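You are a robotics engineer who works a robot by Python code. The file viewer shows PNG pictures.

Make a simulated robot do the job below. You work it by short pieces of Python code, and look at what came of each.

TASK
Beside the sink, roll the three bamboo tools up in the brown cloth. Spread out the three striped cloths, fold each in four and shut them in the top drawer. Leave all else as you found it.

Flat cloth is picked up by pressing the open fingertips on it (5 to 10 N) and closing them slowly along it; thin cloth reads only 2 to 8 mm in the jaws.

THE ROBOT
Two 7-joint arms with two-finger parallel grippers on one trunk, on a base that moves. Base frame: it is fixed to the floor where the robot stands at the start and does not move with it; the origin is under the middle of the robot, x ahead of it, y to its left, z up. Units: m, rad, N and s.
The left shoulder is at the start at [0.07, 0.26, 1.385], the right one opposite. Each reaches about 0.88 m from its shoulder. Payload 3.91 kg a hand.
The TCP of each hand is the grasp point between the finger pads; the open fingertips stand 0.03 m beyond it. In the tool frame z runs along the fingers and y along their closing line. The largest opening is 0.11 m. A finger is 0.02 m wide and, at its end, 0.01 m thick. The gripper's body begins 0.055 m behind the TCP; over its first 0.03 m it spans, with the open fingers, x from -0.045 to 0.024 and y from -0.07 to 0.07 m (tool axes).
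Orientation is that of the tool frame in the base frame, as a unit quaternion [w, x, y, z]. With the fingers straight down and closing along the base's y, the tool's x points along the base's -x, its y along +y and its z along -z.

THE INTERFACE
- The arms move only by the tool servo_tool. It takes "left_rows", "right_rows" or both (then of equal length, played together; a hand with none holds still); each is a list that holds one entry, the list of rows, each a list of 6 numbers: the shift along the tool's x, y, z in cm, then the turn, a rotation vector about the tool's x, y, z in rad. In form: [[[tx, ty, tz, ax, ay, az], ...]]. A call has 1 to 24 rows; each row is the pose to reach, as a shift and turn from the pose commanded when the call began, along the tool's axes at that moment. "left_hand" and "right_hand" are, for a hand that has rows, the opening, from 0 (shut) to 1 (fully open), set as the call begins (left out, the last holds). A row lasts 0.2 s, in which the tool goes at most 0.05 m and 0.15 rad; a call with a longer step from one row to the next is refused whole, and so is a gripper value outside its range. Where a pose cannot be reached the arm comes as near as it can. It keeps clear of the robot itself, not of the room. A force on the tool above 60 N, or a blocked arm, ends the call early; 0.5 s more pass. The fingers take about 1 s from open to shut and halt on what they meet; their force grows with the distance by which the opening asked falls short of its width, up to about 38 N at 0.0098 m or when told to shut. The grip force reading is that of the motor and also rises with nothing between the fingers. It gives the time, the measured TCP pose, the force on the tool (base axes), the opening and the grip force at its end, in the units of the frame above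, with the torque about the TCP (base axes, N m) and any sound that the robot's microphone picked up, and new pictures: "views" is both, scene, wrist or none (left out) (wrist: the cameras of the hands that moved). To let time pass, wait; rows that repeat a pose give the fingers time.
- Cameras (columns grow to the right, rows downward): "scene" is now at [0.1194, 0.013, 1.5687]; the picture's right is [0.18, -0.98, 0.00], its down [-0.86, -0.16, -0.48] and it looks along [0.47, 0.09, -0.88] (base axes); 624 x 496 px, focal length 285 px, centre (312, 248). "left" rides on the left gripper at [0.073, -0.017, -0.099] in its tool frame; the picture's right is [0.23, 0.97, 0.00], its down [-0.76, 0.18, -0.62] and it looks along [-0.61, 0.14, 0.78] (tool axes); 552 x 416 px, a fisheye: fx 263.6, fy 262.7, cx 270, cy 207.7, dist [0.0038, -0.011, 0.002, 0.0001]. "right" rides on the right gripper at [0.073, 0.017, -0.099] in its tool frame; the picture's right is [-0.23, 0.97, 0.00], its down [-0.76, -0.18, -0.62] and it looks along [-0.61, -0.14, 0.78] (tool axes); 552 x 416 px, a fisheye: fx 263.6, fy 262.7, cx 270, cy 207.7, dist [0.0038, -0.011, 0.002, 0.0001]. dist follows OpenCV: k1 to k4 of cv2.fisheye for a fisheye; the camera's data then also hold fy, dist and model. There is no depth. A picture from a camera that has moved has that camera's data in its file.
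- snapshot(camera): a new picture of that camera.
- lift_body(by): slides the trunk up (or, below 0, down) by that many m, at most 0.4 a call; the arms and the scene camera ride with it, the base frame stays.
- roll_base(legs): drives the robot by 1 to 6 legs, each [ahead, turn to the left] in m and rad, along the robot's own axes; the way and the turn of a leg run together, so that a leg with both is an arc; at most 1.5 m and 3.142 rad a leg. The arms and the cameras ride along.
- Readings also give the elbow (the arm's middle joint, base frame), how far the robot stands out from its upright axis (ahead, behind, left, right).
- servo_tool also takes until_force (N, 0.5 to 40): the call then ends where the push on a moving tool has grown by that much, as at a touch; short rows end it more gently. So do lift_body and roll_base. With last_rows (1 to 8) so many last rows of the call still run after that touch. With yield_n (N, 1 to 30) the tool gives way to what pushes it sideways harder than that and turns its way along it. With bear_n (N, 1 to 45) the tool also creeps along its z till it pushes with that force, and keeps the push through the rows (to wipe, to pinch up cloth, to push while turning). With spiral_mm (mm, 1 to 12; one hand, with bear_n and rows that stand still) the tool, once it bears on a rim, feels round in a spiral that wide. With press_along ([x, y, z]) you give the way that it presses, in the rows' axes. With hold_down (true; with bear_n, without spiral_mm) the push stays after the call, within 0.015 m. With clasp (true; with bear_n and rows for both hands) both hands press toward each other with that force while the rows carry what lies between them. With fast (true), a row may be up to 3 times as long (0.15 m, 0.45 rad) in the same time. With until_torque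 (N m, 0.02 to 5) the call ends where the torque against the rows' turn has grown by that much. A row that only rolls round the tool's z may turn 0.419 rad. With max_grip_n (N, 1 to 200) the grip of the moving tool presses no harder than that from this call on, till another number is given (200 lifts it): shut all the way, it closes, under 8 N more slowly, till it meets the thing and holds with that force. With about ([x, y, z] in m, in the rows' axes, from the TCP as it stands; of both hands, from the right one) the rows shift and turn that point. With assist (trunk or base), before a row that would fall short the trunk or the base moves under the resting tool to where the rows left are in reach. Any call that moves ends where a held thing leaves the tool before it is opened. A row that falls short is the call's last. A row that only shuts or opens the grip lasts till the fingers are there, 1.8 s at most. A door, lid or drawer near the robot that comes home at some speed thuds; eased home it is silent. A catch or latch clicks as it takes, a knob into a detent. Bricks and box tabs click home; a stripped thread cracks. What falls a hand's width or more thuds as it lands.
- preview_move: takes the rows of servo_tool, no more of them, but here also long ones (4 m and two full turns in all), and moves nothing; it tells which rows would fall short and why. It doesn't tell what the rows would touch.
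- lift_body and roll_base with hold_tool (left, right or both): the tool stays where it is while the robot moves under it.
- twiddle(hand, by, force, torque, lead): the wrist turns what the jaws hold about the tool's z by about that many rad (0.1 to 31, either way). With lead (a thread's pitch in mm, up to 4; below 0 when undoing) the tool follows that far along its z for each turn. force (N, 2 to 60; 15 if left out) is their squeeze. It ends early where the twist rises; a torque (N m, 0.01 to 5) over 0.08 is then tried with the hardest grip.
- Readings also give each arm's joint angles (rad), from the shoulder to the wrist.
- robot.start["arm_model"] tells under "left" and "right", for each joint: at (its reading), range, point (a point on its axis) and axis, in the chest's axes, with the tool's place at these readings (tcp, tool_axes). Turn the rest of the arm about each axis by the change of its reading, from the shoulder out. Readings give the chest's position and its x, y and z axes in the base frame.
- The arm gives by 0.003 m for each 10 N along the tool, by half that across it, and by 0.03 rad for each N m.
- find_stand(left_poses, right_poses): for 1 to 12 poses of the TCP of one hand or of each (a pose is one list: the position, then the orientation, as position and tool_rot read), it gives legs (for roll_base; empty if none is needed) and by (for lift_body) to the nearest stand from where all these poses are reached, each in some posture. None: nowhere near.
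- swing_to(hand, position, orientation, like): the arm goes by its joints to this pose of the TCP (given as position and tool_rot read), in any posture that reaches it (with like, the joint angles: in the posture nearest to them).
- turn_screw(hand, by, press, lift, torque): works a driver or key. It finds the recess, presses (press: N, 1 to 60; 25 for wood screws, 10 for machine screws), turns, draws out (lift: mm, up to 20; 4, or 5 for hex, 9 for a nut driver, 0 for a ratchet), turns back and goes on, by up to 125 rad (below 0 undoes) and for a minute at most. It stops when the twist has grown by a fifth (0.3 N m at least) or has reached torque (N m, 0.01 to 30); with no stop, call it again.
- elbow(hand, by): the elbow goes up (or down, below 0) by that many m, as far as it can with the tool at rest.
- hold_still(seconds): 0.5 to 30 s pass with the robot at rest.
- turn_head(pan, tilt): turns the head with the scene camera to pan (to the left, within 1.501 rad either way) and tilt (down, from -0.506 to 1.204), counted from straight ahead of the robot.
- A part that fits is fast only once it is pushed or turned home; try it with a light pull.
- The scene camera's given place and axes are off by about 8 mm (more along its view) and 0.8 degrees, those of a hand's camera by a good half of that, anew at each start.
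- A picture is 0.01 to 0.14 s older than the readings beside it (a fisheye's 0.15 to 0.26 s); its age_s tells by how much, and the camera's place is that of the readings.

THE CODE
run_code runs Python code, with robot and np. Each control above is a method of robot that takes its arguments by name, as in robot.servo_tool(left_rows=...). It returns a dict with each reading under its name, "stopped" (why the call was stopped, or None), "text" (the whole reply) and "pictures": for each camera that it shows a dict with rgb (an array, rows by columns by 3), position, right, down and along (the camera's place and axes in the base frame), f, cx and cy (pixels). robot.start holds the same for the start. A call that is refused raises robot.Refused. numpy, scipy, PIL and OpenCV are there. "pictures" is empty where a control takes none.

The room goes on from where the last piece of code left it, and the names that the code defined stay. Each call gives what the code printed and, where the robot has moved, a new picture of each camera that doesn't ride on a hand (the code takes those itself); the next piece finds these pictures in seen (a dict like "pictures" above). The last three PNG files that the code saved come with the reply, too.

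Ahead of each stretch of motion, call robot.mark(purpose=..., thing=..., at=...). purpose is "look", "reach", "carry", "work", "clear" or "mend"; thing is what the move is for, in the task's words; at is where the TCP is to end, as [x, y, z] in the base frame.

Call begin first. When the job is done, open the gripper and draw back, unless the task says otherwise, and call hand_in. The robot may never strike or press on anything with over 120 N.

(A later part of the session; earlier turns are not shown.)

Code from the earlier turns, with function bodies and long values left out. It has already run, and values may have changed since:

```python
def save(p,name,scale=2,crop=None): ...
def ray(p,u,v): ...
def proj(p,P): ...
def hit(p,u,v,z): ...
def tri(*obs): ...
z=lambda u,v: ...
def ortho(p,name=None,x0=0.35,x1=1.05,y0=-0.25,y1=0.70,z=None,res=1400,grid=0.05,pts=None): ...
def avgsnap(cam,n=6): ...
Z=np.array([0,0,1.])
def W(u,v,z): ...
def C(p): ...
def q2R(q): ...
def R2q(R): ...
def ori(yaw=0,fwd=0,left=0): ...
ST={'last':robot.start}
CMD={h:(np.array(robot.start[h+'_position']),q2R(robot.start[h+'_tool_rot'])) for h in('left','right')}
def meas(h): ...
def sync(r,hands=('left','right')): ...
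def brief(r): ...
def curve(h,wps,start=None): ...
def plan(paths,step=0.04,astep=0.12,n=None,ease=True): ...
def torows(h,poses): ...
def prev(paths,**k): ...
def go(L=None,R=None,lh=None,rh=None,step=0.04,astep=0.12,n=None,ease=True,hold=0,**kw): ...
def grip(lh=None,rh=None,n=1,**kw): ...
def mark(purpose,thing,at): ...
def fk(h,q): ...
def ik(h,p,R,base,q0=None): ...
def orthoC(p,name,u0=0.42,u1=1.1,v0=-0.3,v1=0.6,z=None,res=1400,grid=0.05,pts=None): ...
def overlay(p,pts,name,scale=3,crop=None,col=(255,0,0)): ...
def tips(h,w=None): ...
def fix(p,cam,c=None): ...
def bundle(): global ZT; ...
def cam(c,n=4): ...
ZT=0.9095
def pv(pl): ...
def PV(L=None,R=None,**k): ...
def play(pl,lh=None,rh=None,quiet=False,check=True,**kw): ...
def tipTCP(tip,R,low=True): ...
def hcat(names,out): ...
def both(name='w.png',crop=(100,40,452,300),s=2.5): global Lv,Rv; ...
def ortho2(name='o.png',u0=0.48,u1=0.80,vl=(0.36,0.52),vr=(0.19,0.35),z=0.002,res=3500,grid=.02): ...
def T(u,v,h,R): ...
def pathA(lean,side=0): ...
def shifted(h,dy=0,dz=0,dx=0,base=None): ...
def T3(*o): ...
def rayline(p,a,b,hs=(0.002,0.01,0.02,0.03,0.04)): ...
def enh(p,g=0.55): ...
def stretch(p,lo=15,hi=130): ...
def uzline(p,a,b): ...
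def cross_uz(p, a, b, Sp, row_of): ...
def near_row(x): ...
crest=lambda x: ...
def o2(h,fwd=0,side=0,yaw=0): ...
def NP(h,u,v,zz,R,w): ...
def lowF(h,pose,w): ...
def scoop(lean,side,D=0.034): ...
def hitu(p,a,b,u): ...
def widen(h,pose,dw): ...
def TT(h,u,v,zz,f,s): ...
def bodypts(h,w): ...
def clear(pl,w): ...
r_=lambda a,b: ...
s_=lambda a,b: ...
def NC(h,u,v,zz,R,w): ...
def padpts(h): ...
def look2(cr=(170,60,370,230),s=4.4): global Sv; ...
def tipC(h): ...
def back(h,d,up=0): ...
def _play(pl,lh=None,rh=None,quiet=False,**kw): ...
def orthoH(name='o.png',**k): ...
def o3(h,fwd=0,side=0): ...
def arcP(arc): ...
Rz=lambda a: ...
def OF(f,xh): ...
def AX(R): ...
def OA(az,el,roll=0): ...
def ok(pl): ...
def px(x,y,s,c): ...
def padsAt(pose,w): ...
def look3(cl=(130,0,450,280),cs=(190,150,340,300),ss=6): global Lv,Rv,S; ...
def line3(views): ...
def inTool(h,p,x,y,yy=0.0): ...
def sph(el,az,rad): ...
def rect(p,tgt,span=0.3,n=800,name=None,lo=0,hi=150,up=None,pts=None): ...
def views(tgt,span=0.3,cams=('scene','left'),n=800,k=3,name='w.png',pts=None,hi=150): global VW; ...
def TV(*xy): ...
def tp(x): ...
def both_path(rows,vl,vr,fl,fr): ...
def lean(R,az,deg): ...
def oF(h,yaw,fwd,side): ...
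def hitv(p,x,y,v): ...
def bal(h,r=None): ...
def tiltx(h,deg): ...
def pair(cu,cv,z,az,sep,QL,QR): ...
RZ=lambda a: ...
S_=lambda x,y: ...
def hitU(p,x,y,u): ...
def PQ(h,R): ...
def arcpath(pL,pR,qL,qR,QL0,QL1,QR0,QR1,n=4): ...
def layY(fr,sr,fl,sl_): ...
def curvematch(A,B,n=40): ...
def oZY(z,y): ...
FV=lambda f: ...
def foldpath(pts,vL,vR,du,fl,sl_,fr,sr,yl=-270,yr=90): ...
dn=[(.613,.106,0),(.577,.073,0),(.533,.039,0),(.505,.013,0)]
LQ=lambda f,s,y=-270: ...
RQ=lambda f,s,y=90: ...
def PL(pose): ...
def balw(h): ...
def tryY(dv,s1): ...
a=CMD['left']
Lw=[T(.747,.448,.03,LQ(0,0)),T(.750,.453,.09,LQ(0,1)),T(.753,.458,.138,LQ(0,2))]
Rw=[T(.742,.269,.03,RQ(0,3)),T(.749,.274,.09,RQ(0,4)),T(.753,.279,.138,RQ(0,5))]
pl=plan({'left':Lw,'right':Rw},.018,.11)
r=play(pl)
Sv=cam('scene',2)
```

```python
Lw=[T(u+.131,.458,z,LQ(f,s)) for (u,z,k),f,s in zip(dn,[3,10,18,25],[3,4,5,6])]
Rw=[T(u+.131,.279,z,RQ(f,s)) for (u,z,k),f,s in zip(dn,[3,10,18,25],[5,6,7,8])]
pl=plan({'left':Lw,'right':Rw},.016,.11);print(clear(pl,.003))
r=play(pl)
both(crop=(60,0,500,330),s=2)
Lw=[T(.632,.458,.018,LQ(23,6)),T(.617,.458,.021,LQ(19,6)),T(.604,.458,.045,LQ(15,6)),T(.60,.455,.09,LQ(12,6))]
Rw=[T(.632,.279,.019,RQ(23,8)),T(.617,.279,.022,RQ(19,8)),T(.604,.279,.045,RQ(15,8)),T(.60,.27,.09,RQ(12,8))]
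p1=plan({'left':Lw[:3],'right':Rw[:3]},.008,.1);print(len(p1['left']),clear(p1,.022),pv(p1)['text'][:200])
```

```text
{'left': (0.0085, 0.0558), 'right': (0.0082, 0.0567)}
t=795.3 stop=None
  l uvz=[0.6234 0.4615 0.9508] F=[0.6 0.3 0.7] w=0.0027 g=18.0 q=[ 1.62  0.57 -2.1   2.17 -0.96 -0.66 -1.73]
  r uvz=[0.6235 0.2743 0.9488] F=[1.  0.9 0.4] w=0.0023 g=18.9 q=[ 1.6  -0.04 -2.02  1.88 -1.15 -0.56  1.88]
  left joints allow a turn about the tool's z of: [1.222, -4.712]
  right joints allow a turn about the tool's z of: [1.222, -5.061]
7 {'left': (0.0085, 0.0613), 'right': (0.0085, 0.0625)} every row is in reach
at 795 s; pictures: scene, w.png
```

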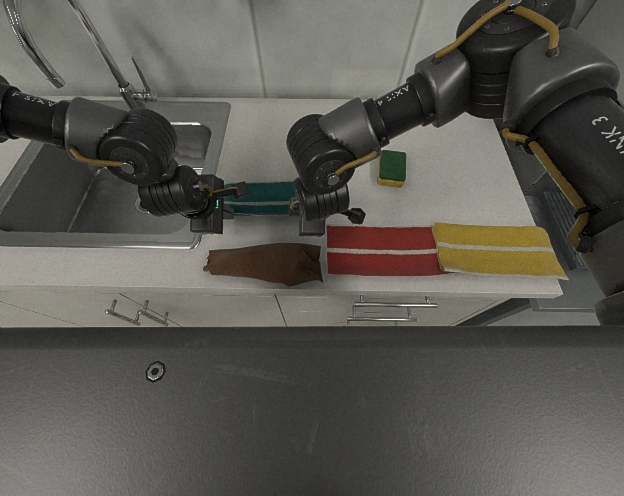

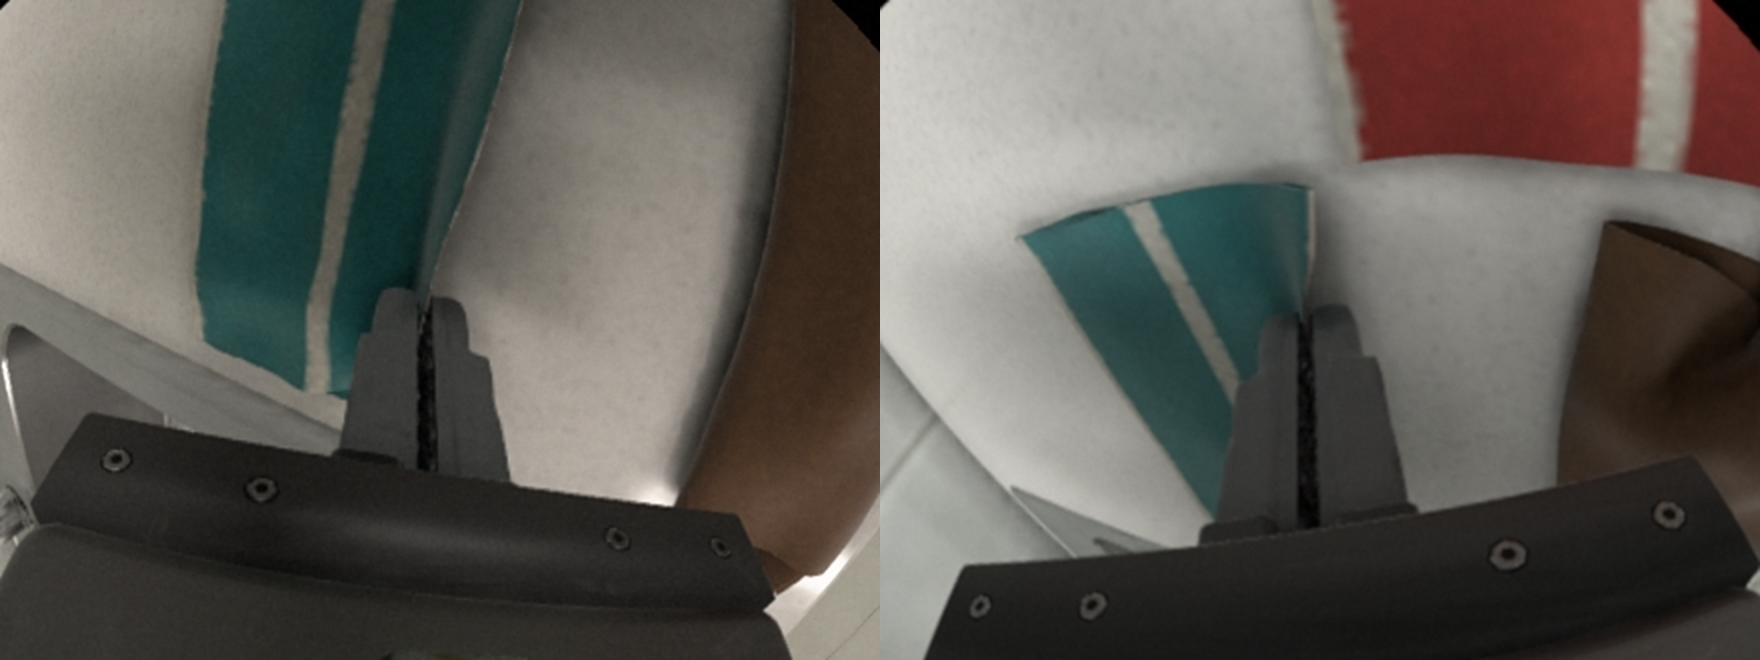

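```python
mark('clear','teal striped cloth',p1['right'][-1][0])
r=play(p1,lh=.022,rh=.022)
QL2=ori(-180)
L2=[T(.61,.44,.085,lean(ori(-250),0,10)),T(.665,.37,.07,QL2)]
R2=[T(.60,.24,.095,RQ(16,10)),T(.60,.06,.13,FV(30)*lean(ori(90),90,20))]
p2=plan({'left':L2,'right':R2},.035,.13);print(len(p2['left']),clear(p2,.056),pv(p2)['text'][:300])
mark('reach','teal striped cloth',T(.665,.37,0,QL2)[0])
r=play(p2,lh=.056)
Sv=cam('scene',8);orthoC(stretch(Sv,10,170),'o.png',0.44,0.82,0.16,0.56,z=ZT+.004,res=2400,grid=.02)
Lv=cam('left',6)
orthoC(stretch(Lv,10,170),'l_.png',0.56,0.80,0.20,0.54,z=ZT+.004,res=3400,grid=.02)
save(stretch(cam('right',4),10,170),'r.png',2)
```

```text
t=797.8 stop=None
  l uvz=[0.5961 0.4605 0.983 ] F=[0.6 0.7 0.2] w=0.0224 g=0.1 q=[ 1.7   0.57 -2.07  2.22 -1.04 -0.42 -1.62]
  r uvz=[0.5966 0.2742 0.9827] F=[1.  0.6 0.5] w=0.0220 g=0.0 q=[ 1.64 -0.   -1.93  1.92 -1.16 -0.35  1.9 ]
  left joints allow a turn about the tool's z of: [1.396, -4.538]
  right joints allow a turn about the tool's z of: [1.047, -5.061]
14 {'left': (0.0447, 0.1144), 'right': (0.0448, 0.1145)} every row is in reach
t=801.1 stop=None
  l uvz=[0.6653 0.3694 1.0091] F=[0.8 0.7 0.5] w=0.0566 g=0.1 q=[ 1.72  0.22 -1.96  1.68 -1.2   0.12 -0.14]
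  r uvz=[0.5867 0.0487 1.064 ] F=[0.9 0.4 0.2] w=0.0220 g=0.0 q=[ 1.74  0.88 -1.92  2.52 -0.95 -0.62  1.38]
  left joints allow a turn about the tool's z of: [2.967, -3.142]
  right joints allow a turn about the tool's z of: [1.571, -4.363]
at 801 s; pictures: scene, o.png, l_.png, r.png
```

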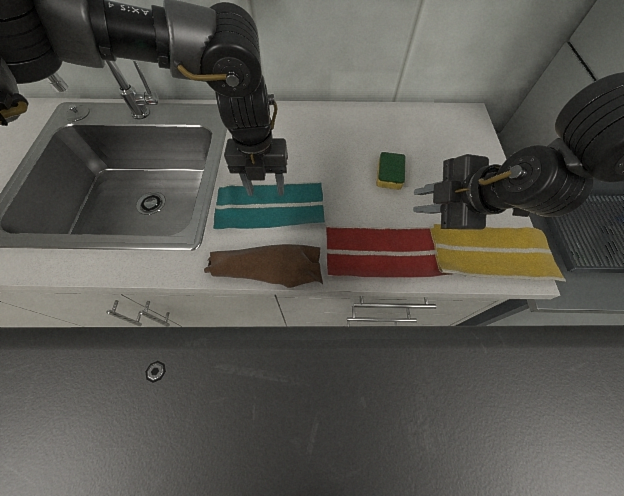

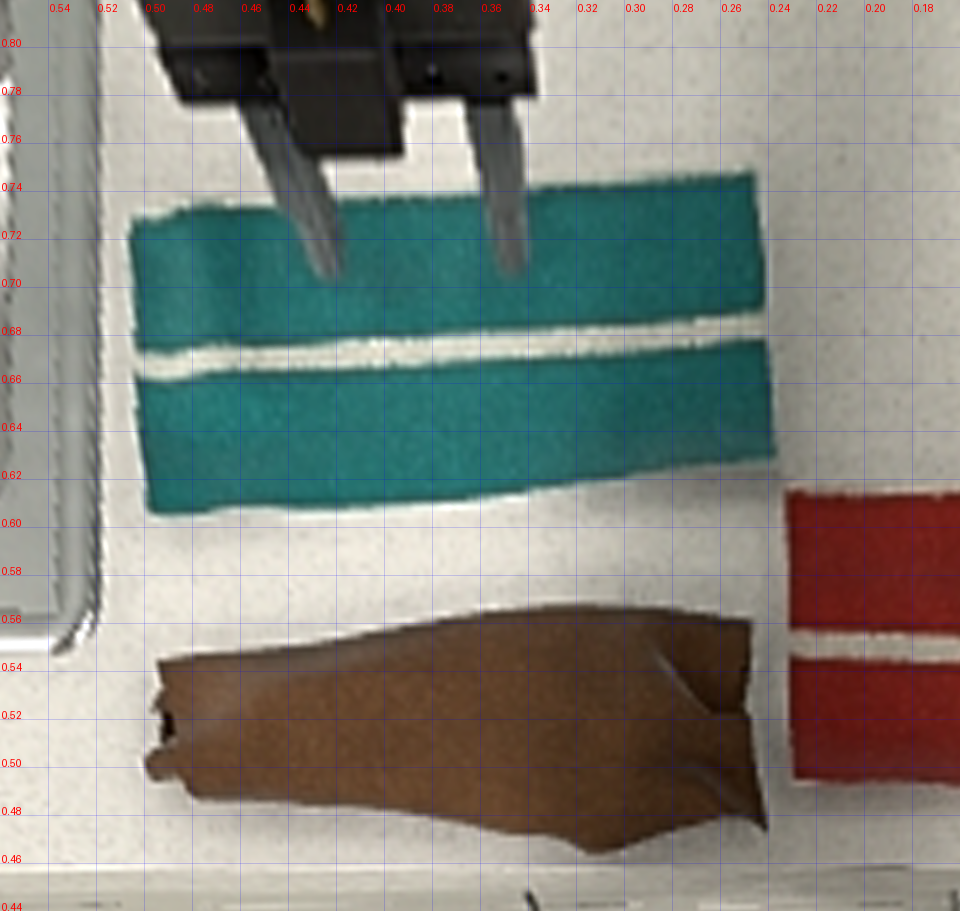

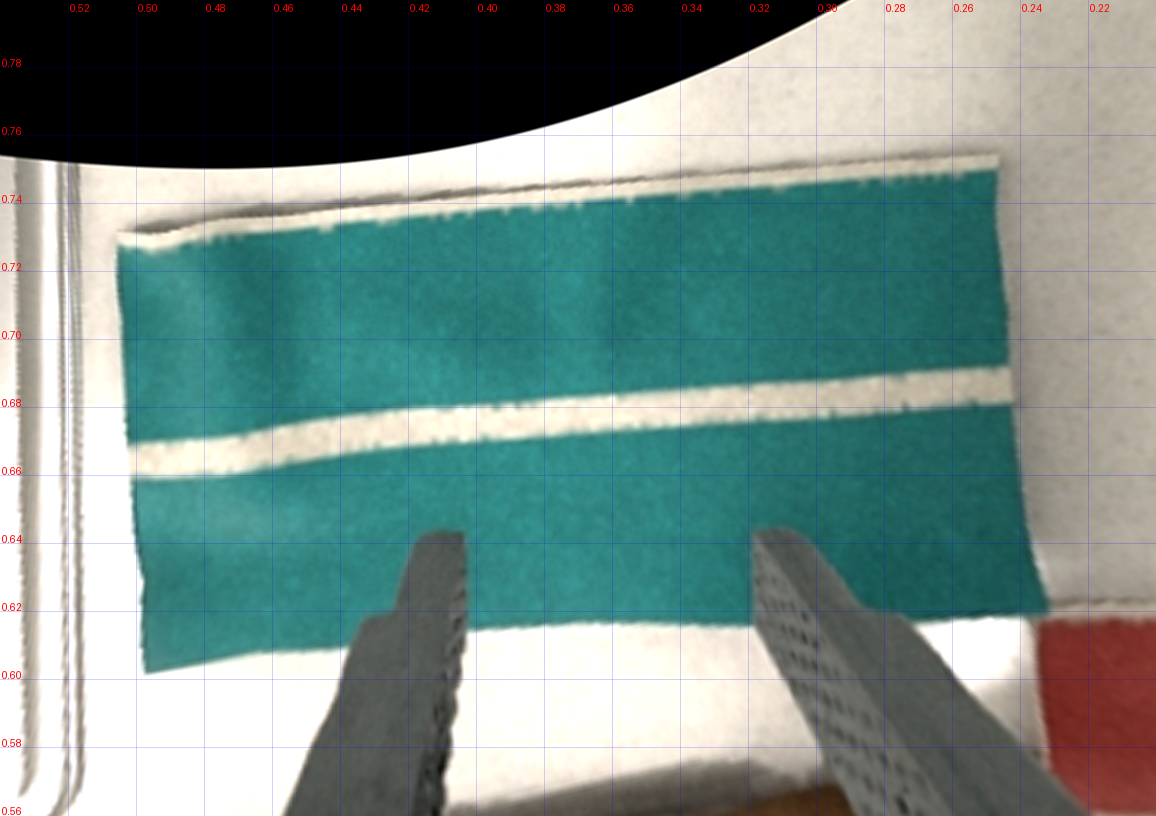

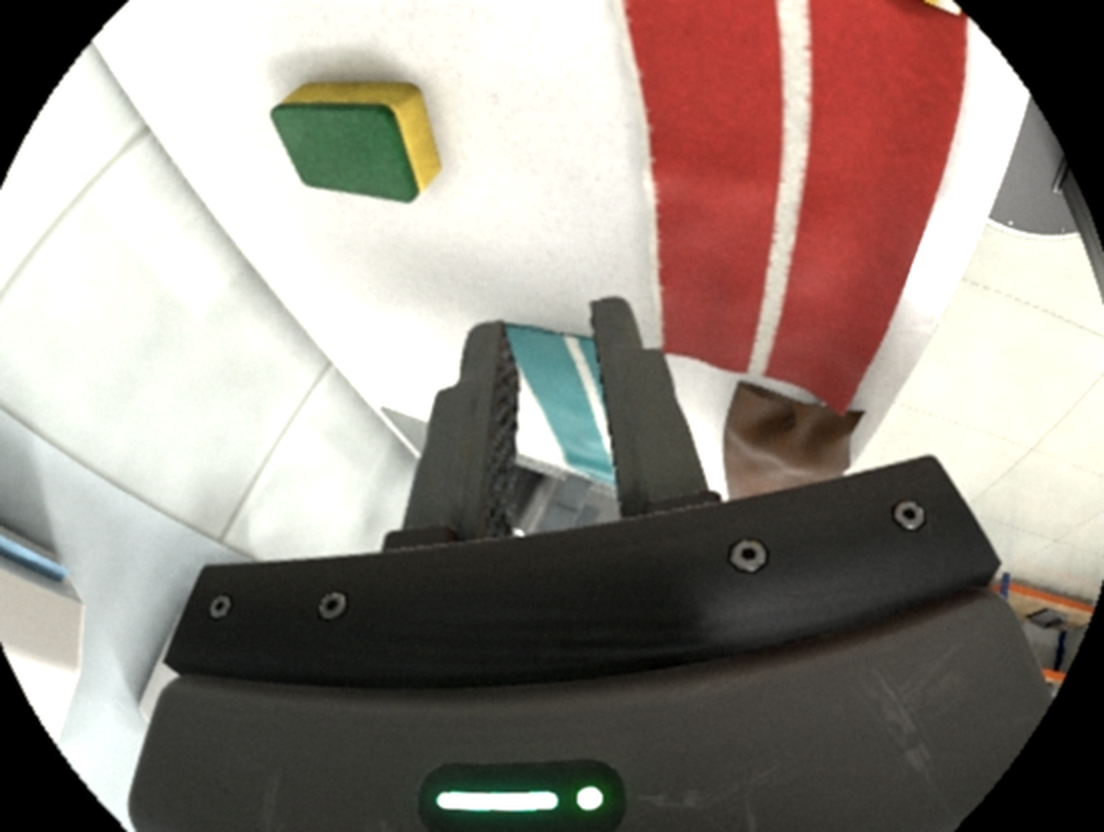

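```python
QL2=ori(-175.7);p2_=(.664,.3735)
r=go(L=[T(*p2_,.016,QL2),T(*p2_,.0006,QL2)],step=.013,ease=True,hold=2)
print(bal('left'),C(meas('left')[1].apply([0,1,0])).round(4))
```

```text
t=803.3 stop=None
  l uvz=[0.6642 0.3717 0.9423] F=[1.3 0.9 5.9] w=0.0555 g=0.1 q=[ 1.59  0.2  -2.    1.59 -1.15  0.02 -0.13]
  r uvz=[0.5861 0.0486 1.0638] F=[1.3 0.7 0.6] w=0.0220 g=0.0 q=[ 1.74  0.88 -1.92  2.52 -0.95 -0.62  1.38]
  left joints allow a turn about the tool's z of: [3.142, -3.142]
(5.9, -0.29) [ 0.0752 -0.9972 -0.0044]
at 803 s; pictures: scene
```

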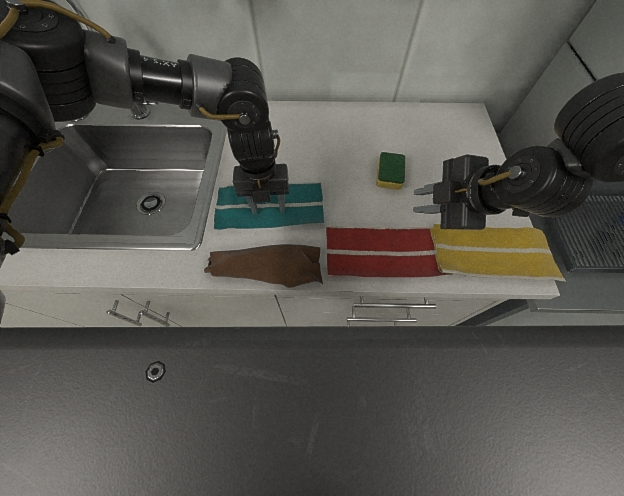

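```python
mark('work','fold the teal striped cloth',CMD['left'][0]+Z*.14)
a=CMD['left']
r=play({'left':[a]*17},lh=0,max_grip_n=7.5,check=False)
Sv=cam('scene',6);orthoC(stretch(Sv,10,170),'o.png',0.54,0.82,0.20,0.56,z=ZT+.004,res=2600,grid=.02)
Lv=cam('left',4);save(stretch(Lv,10,170),'l.png',2)
views((.675,.37,.01),.3,cams=('right',),n=800,k=4,hi=190)
```

```text
t=810.5 stop=None
  l uvz=[0.6644 0.3717 0.9429] F=[0.7 1.3 7.1] w=0.0057 g=6.4 q=[ 1.59  0.21 -2.    1.6  -1.15  0.01 -0.13]
  r uvz=[0.586  0.0487 1.064 ] F=[1.1 0.8 0.6] w=0.0220 g=0.1 q=[ 1.74  0.88 -1.92  2.52 -0.96 -0.62  1.38]
  left joints allow a turn about the tool's z of: [3.142, -3.142]
at 811 s; pictures: scene, o.png, l.png, w.png
```

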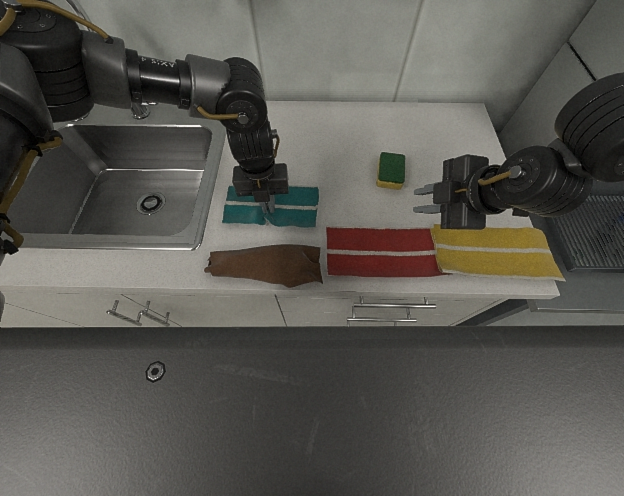

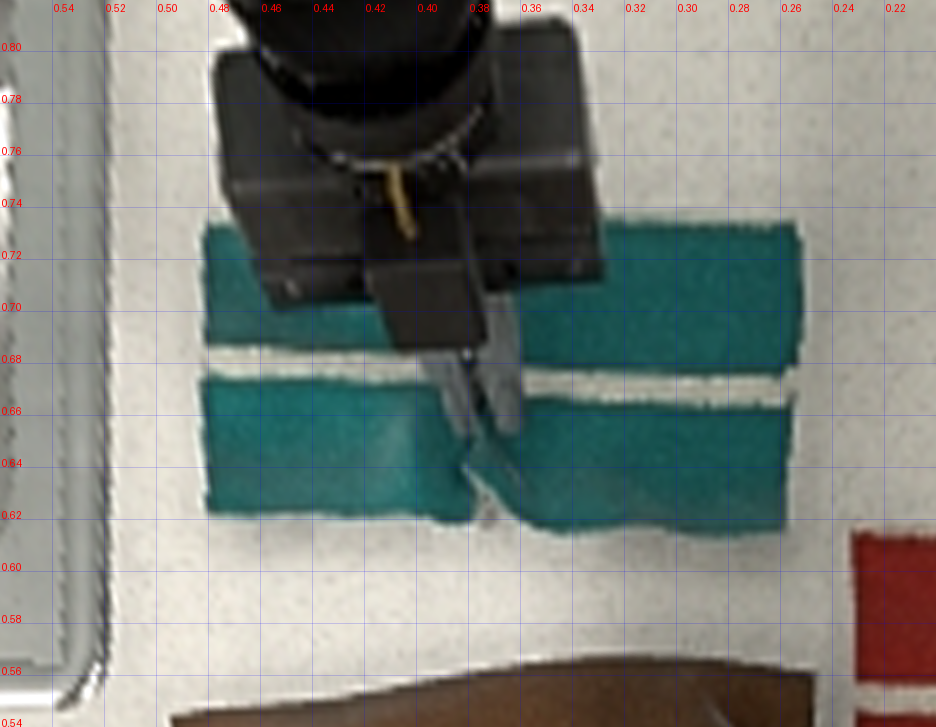

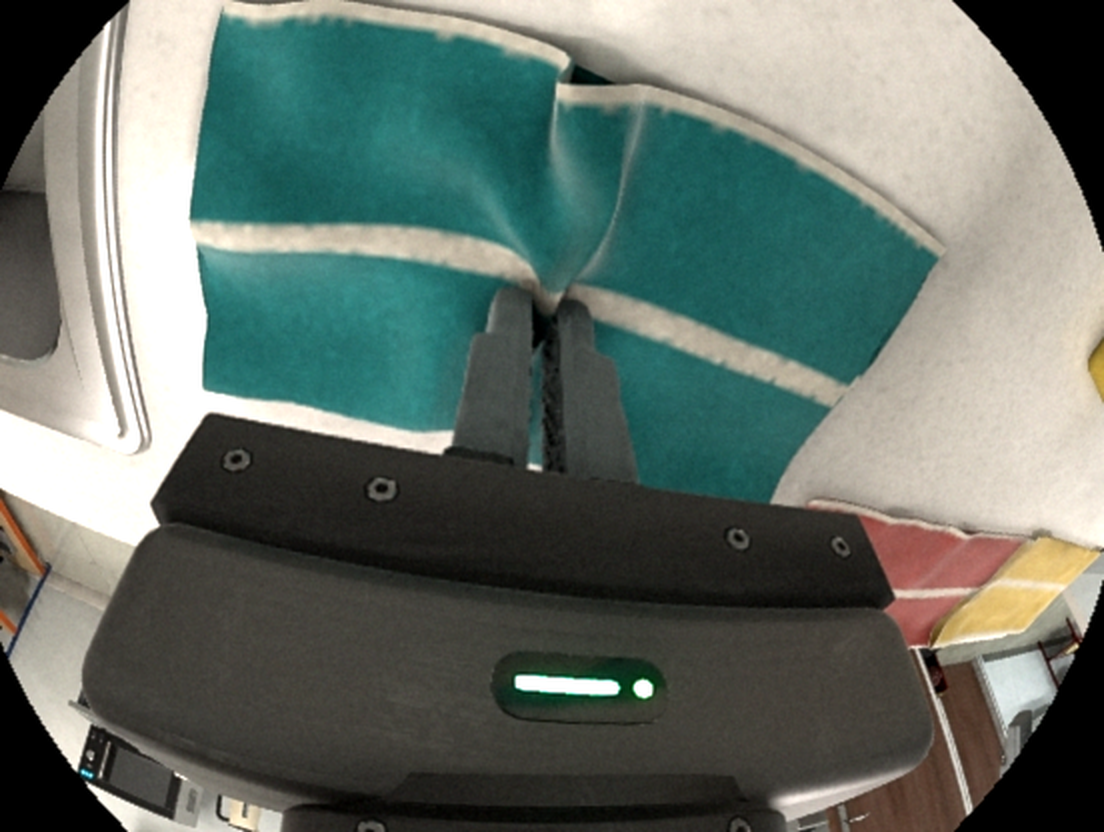

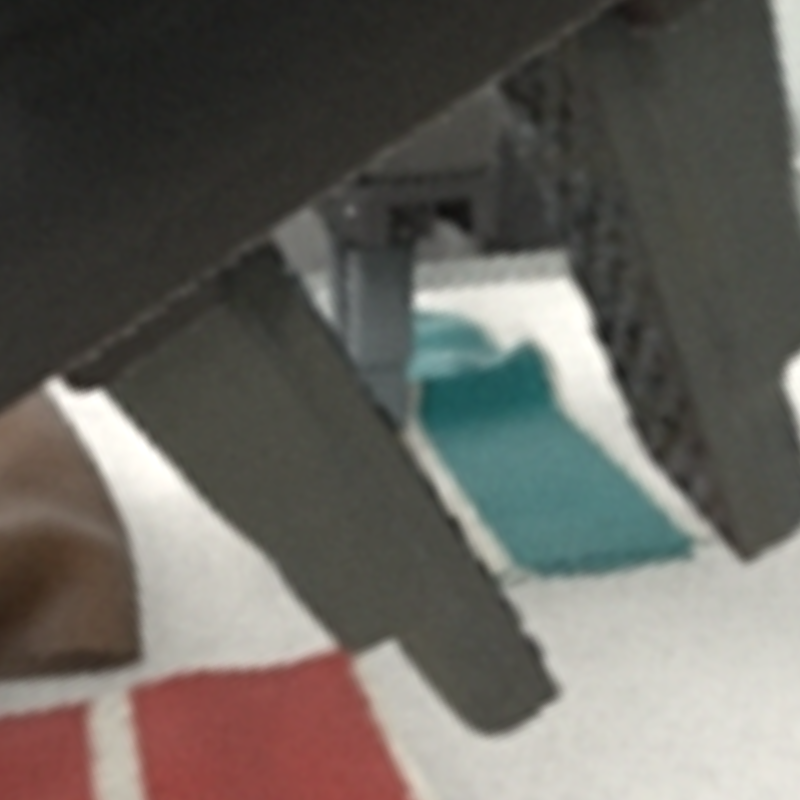

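```python
Lw=[T(.664,.372,.03,QL2),T(.662,.372,.09,QL2),T(.66,.372,.165,QL2)]
pl=plan({'left':Lw},.018,.11)
r=play(pl,lh=0,max_grip_n=15)
r=robot.hold_still(seconds=0.6);ST['last']=r;print(r['left_grip_width'])
Lv=cam('left',3);save(stretch(Lv,10,170),'l.png',2)
views((.67,.372,.11),.3,cams=('scene','right'),n=800,k=4,hi=190)
```

```text
t=813.2 stop=None
  l uvz=[0.6611 0.3712 1.1044] F=[1.  0.7 0.1] w=0.0023 g=15.3 q=[ 1.96  0.23 -1.98  1.76 -1.19  0.32 -0.  ]
  r uvz=[0.5867 0.0487 1.0638] F=[0.8 0.6 0.4] w=0.0220 g=0.0 q=[ 1.73  0.88 -1.92  2.51 -0.95 -0.62  1.37]
  left joints allow a turn about the tool's z of: [3.142, -2.967]
0.0023
at 814 s; pictures: scene, l.png, w.png
```

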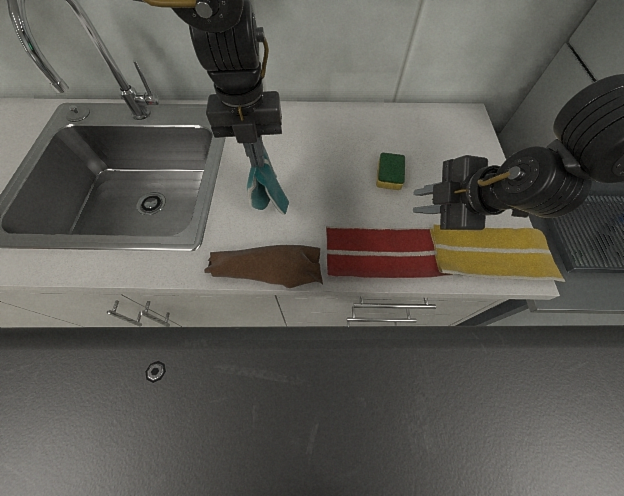

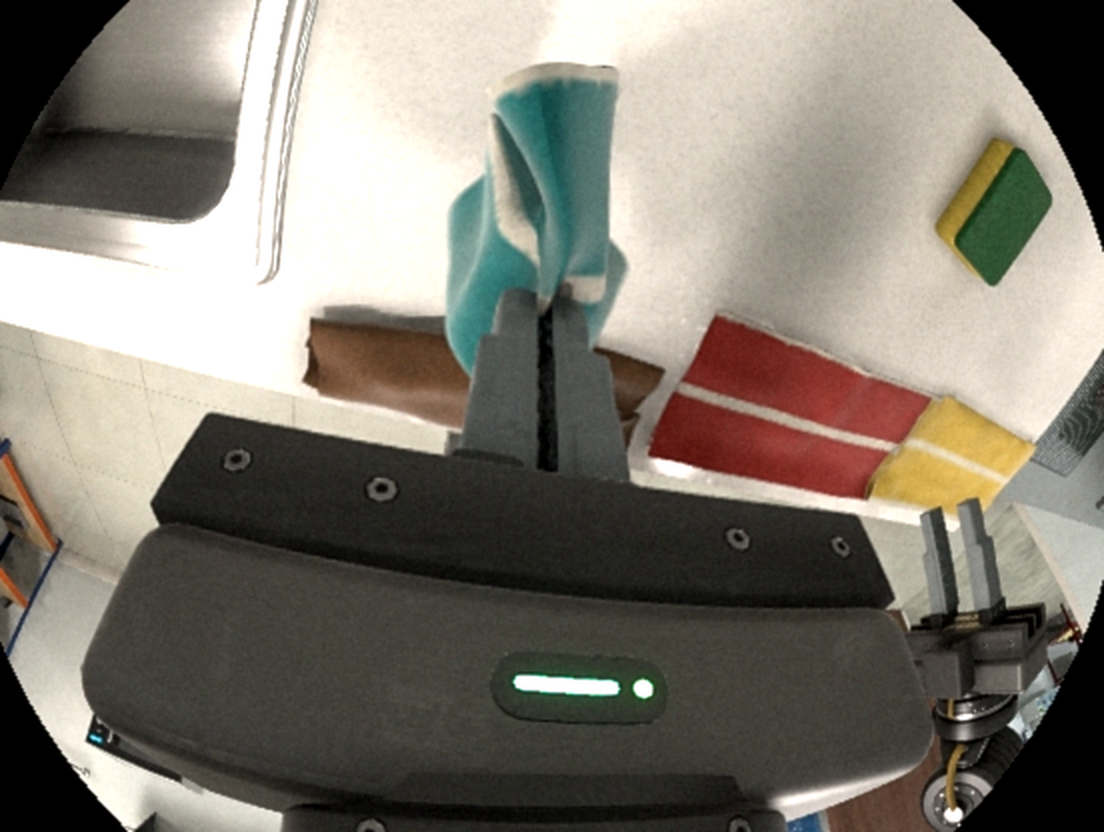

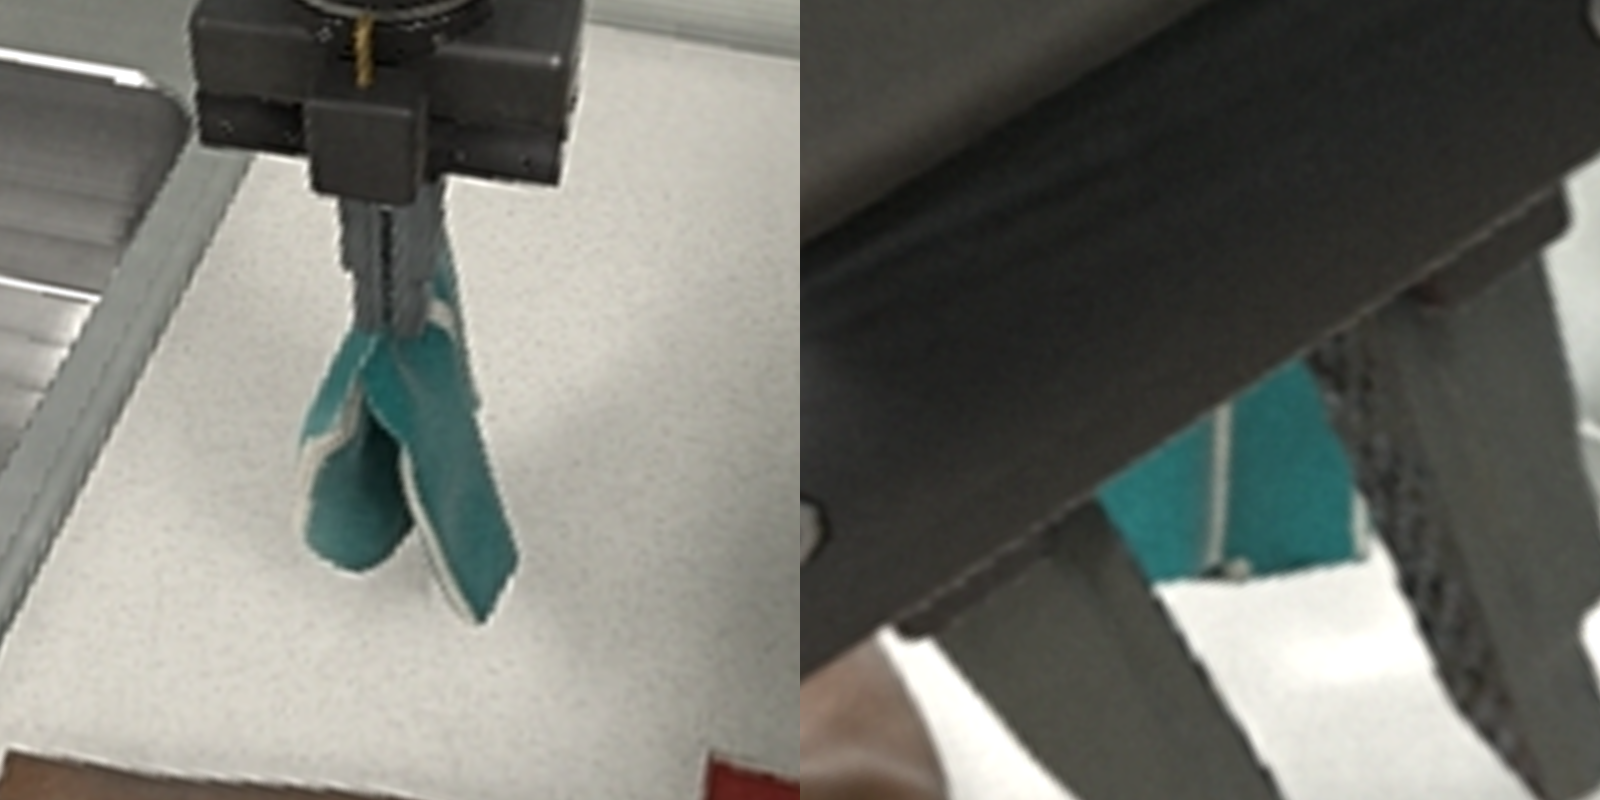

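```python
Q=ori(-90)
pl=plan({'left':[T(.64,.33,.175,Q)]},.02,.11);print(pv(pl)['text'][:200])
mark('carry','teal striped cloth',pl['left'][-1][0])
r=play(pl)
r=robot.hold_still(seconds=0.8);ST['last']=r;print(r['left_grip_width'])
Lv=cam('left',3);save(stretch(Lv,10,170),'l.png',2)
views((.64,.33,.12),.26,cams=('scene','right'),n=800,k=5,hi=170)
```

```text
every row is in reach
t=817.7 stop=None
  l uvz=[0.6397 0.3294 1.1144] F=[0.8 0.4 0. ] w=0.0023 g=15.7 q=[ 1.94  0.15 -1.88  1.78 -1.25  0.3   1.59]
  r uvz=[0.5867 0.0485 1.0637] F=[1.1 0.7 0.5] w=0.0220 g=0.1 q=[ 1.73  0.88 -1.92  2.51 -0.95 -0.63  1.37]
  left joints allow a turn about the tool's z of: [4.712, -1.396]
0.0023
at 819 s; pictures: scene, l.png, w.png
```

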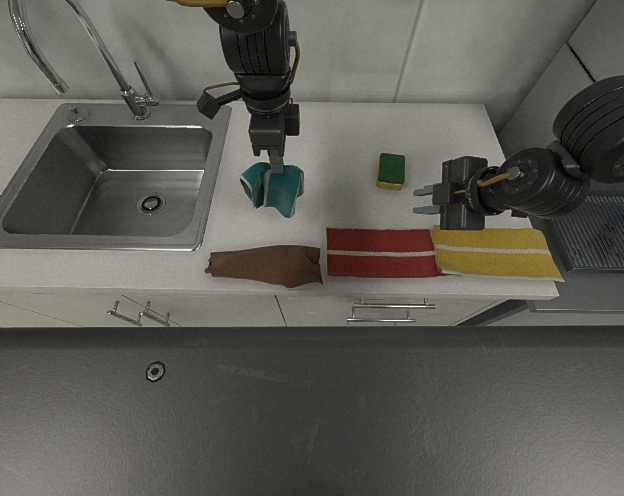

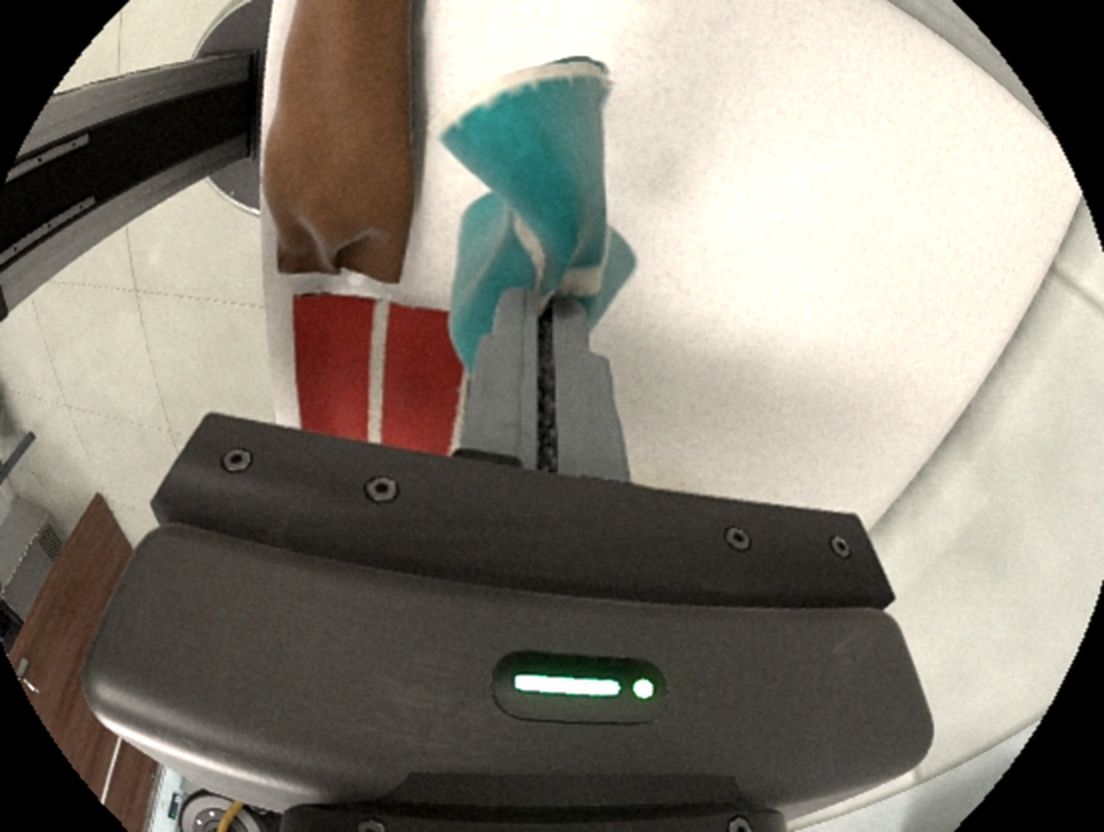

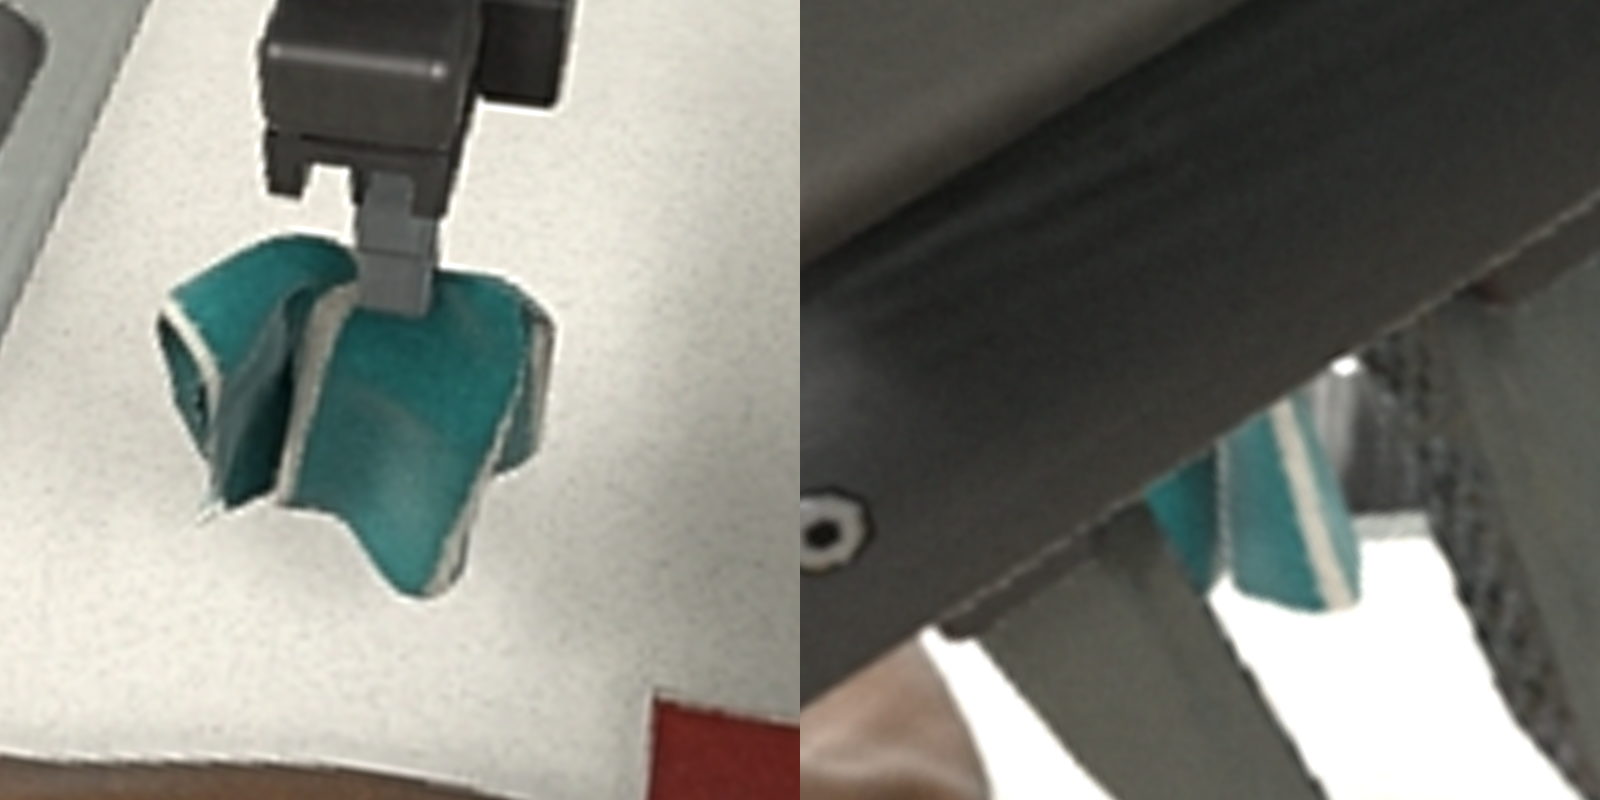

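```python
pth=[(.632,.135,0),(.645,.118,0),(.68,.103,-1),(.718,.078,-4),(.755,.044,-10),(.782,.015,-16)]
Lw=[T(u,.345,z,FV(f)*ori(-90)) for u,z,f in pth]
pl=plan({'left':Lw},.014,.11);print(len(pl['left']),clear(pl,.003),pv(pl)['text'][:300])
mark('work','fold the teal striped cloth',Lw[-1][0])
r=play(pl)
Sv=cam('scene',6);orthoC(stretch(Sv,10,170),'o.png',0.60,0.86,0.22,0.50,z=ZT+.006,res=3200,grid=.02)
Lv=cam('left',3);save(stretch(Lv,10,170),'l.png',2)
```

```text
19 {'left': (0.0131, 0.0774)} left hand would fall short: row 18, 19 (row 18: joint 3 at its end (1 is at the shoulder); short by 0.016 m and 0.035 rad; another posture of the arm reaches the last pose; with assist the robot looks for a place from which the rows are in reach)
Traceback (most recent call last):
  File "code331", line 5, in <module>
    r=play(pl)
  File "code19", line 6, in play
    if 'every row is in reach' not in t: raise RuntimeError(t)
                                         ^^^^^^^^^^^^^^^^^^^^^
RuntimeError: left hand would fall short: row 18, 19 (row 18: joint 3 at its end (1 is at the shoulder); short by 0.016 m and 0.035 rad; another posture of the arm reaches the last pose; with assist the robot looks for a place from which the rows are in reach)
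at 819 s; pictures: scene
```

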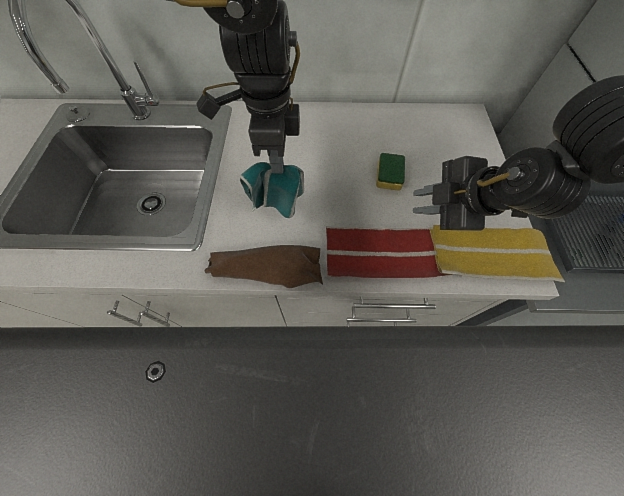

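```python
Lw=[T(.70,.34,.165,ori(-180)),T(.79,.355,.14,ori(-270))]
pl=plan({'left':Lw},.03,.13);print(len(pl['left']),pv(pl)['text'][:300])
r=play(pl)
r=robot.hold_still(seconds=0.6);ST['last']=r
Lv=cam('left',3);save(stretch(Lv,10,170),'l.png',2)
views((.79,.35,.08),.26,cams=('scene','right'),n=800,k=5,hi=170)
```

```text
26 left hand would fall short: row 24 (row 24: joint 5, 7 at its end (1 is at the shoulder); short by 0.001 m and 0.96 rad; another posture of the arm reaches the last pose; with assist the robot looks for a place from which the rows are in reach)
Traceback (most recent call last):
  File "code332", line 3, in <module>
    r=play(pl)
  File "code19", line 6, in play
    if 'every row is in reach' not in t: raise RuntimeError(t)
                                         ^^^^^^^^^^^^^^^^^^^^^
RuntimeError: left hand would fall short: row 24 (row 24: joint 5, 7 at its end (1 is at the shoulder); short by 0.001 m and 0.96 rad; another posture of the arm reaches the last pose; with assist the robot looks for a place from which the rows are in reach)
at 819 s; pictures: scene
```

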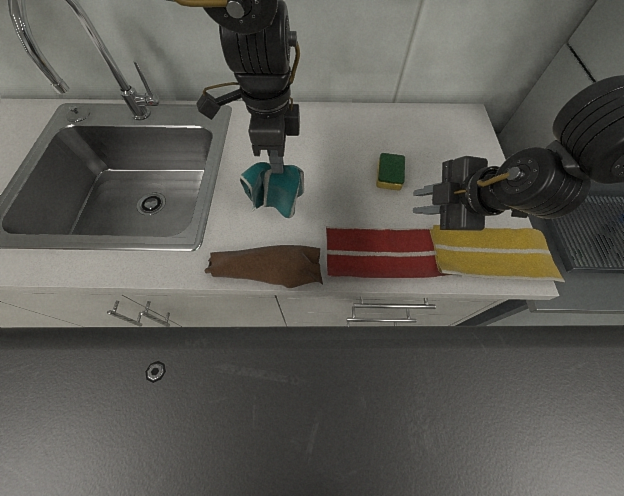

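```python
h=len(pl['left'])//2
r=play({'left':pl['left'][:h]},quiet=True)
r=play({'left':pl['left'][h:]})
r=robot.hold_still(seconds=0.6);ST['last']=r
Lv=cam('left',3);save(stretch(Lv,10,170),'l.png',2)
views((.79,.35,.08),.26,cams=('scene','right'),n=800,k=5,hi=170)
```

```text
t=825.6 stop=None
  l uvz=[0.7897 0.3542 1.0797] F=[1.2 0.3 0.3] w=0.0023 g=15.2 q=[ 1.88 -0.06 -2.28  1.04 -1.06  0.63 -2.01]
  r uvz=[0.5867 0.0484 1.0636] F=[1.2 0.7 0.5] w=0.0220 g=0.1 q=[ 1.73  0.88 -1.92  2.51 -0.95 -0.63  1.37]
  left joints allow a turn about the tool's z of: [1.222, -5.236]
at 826 s; pictures: scene, l.png, w.png
```

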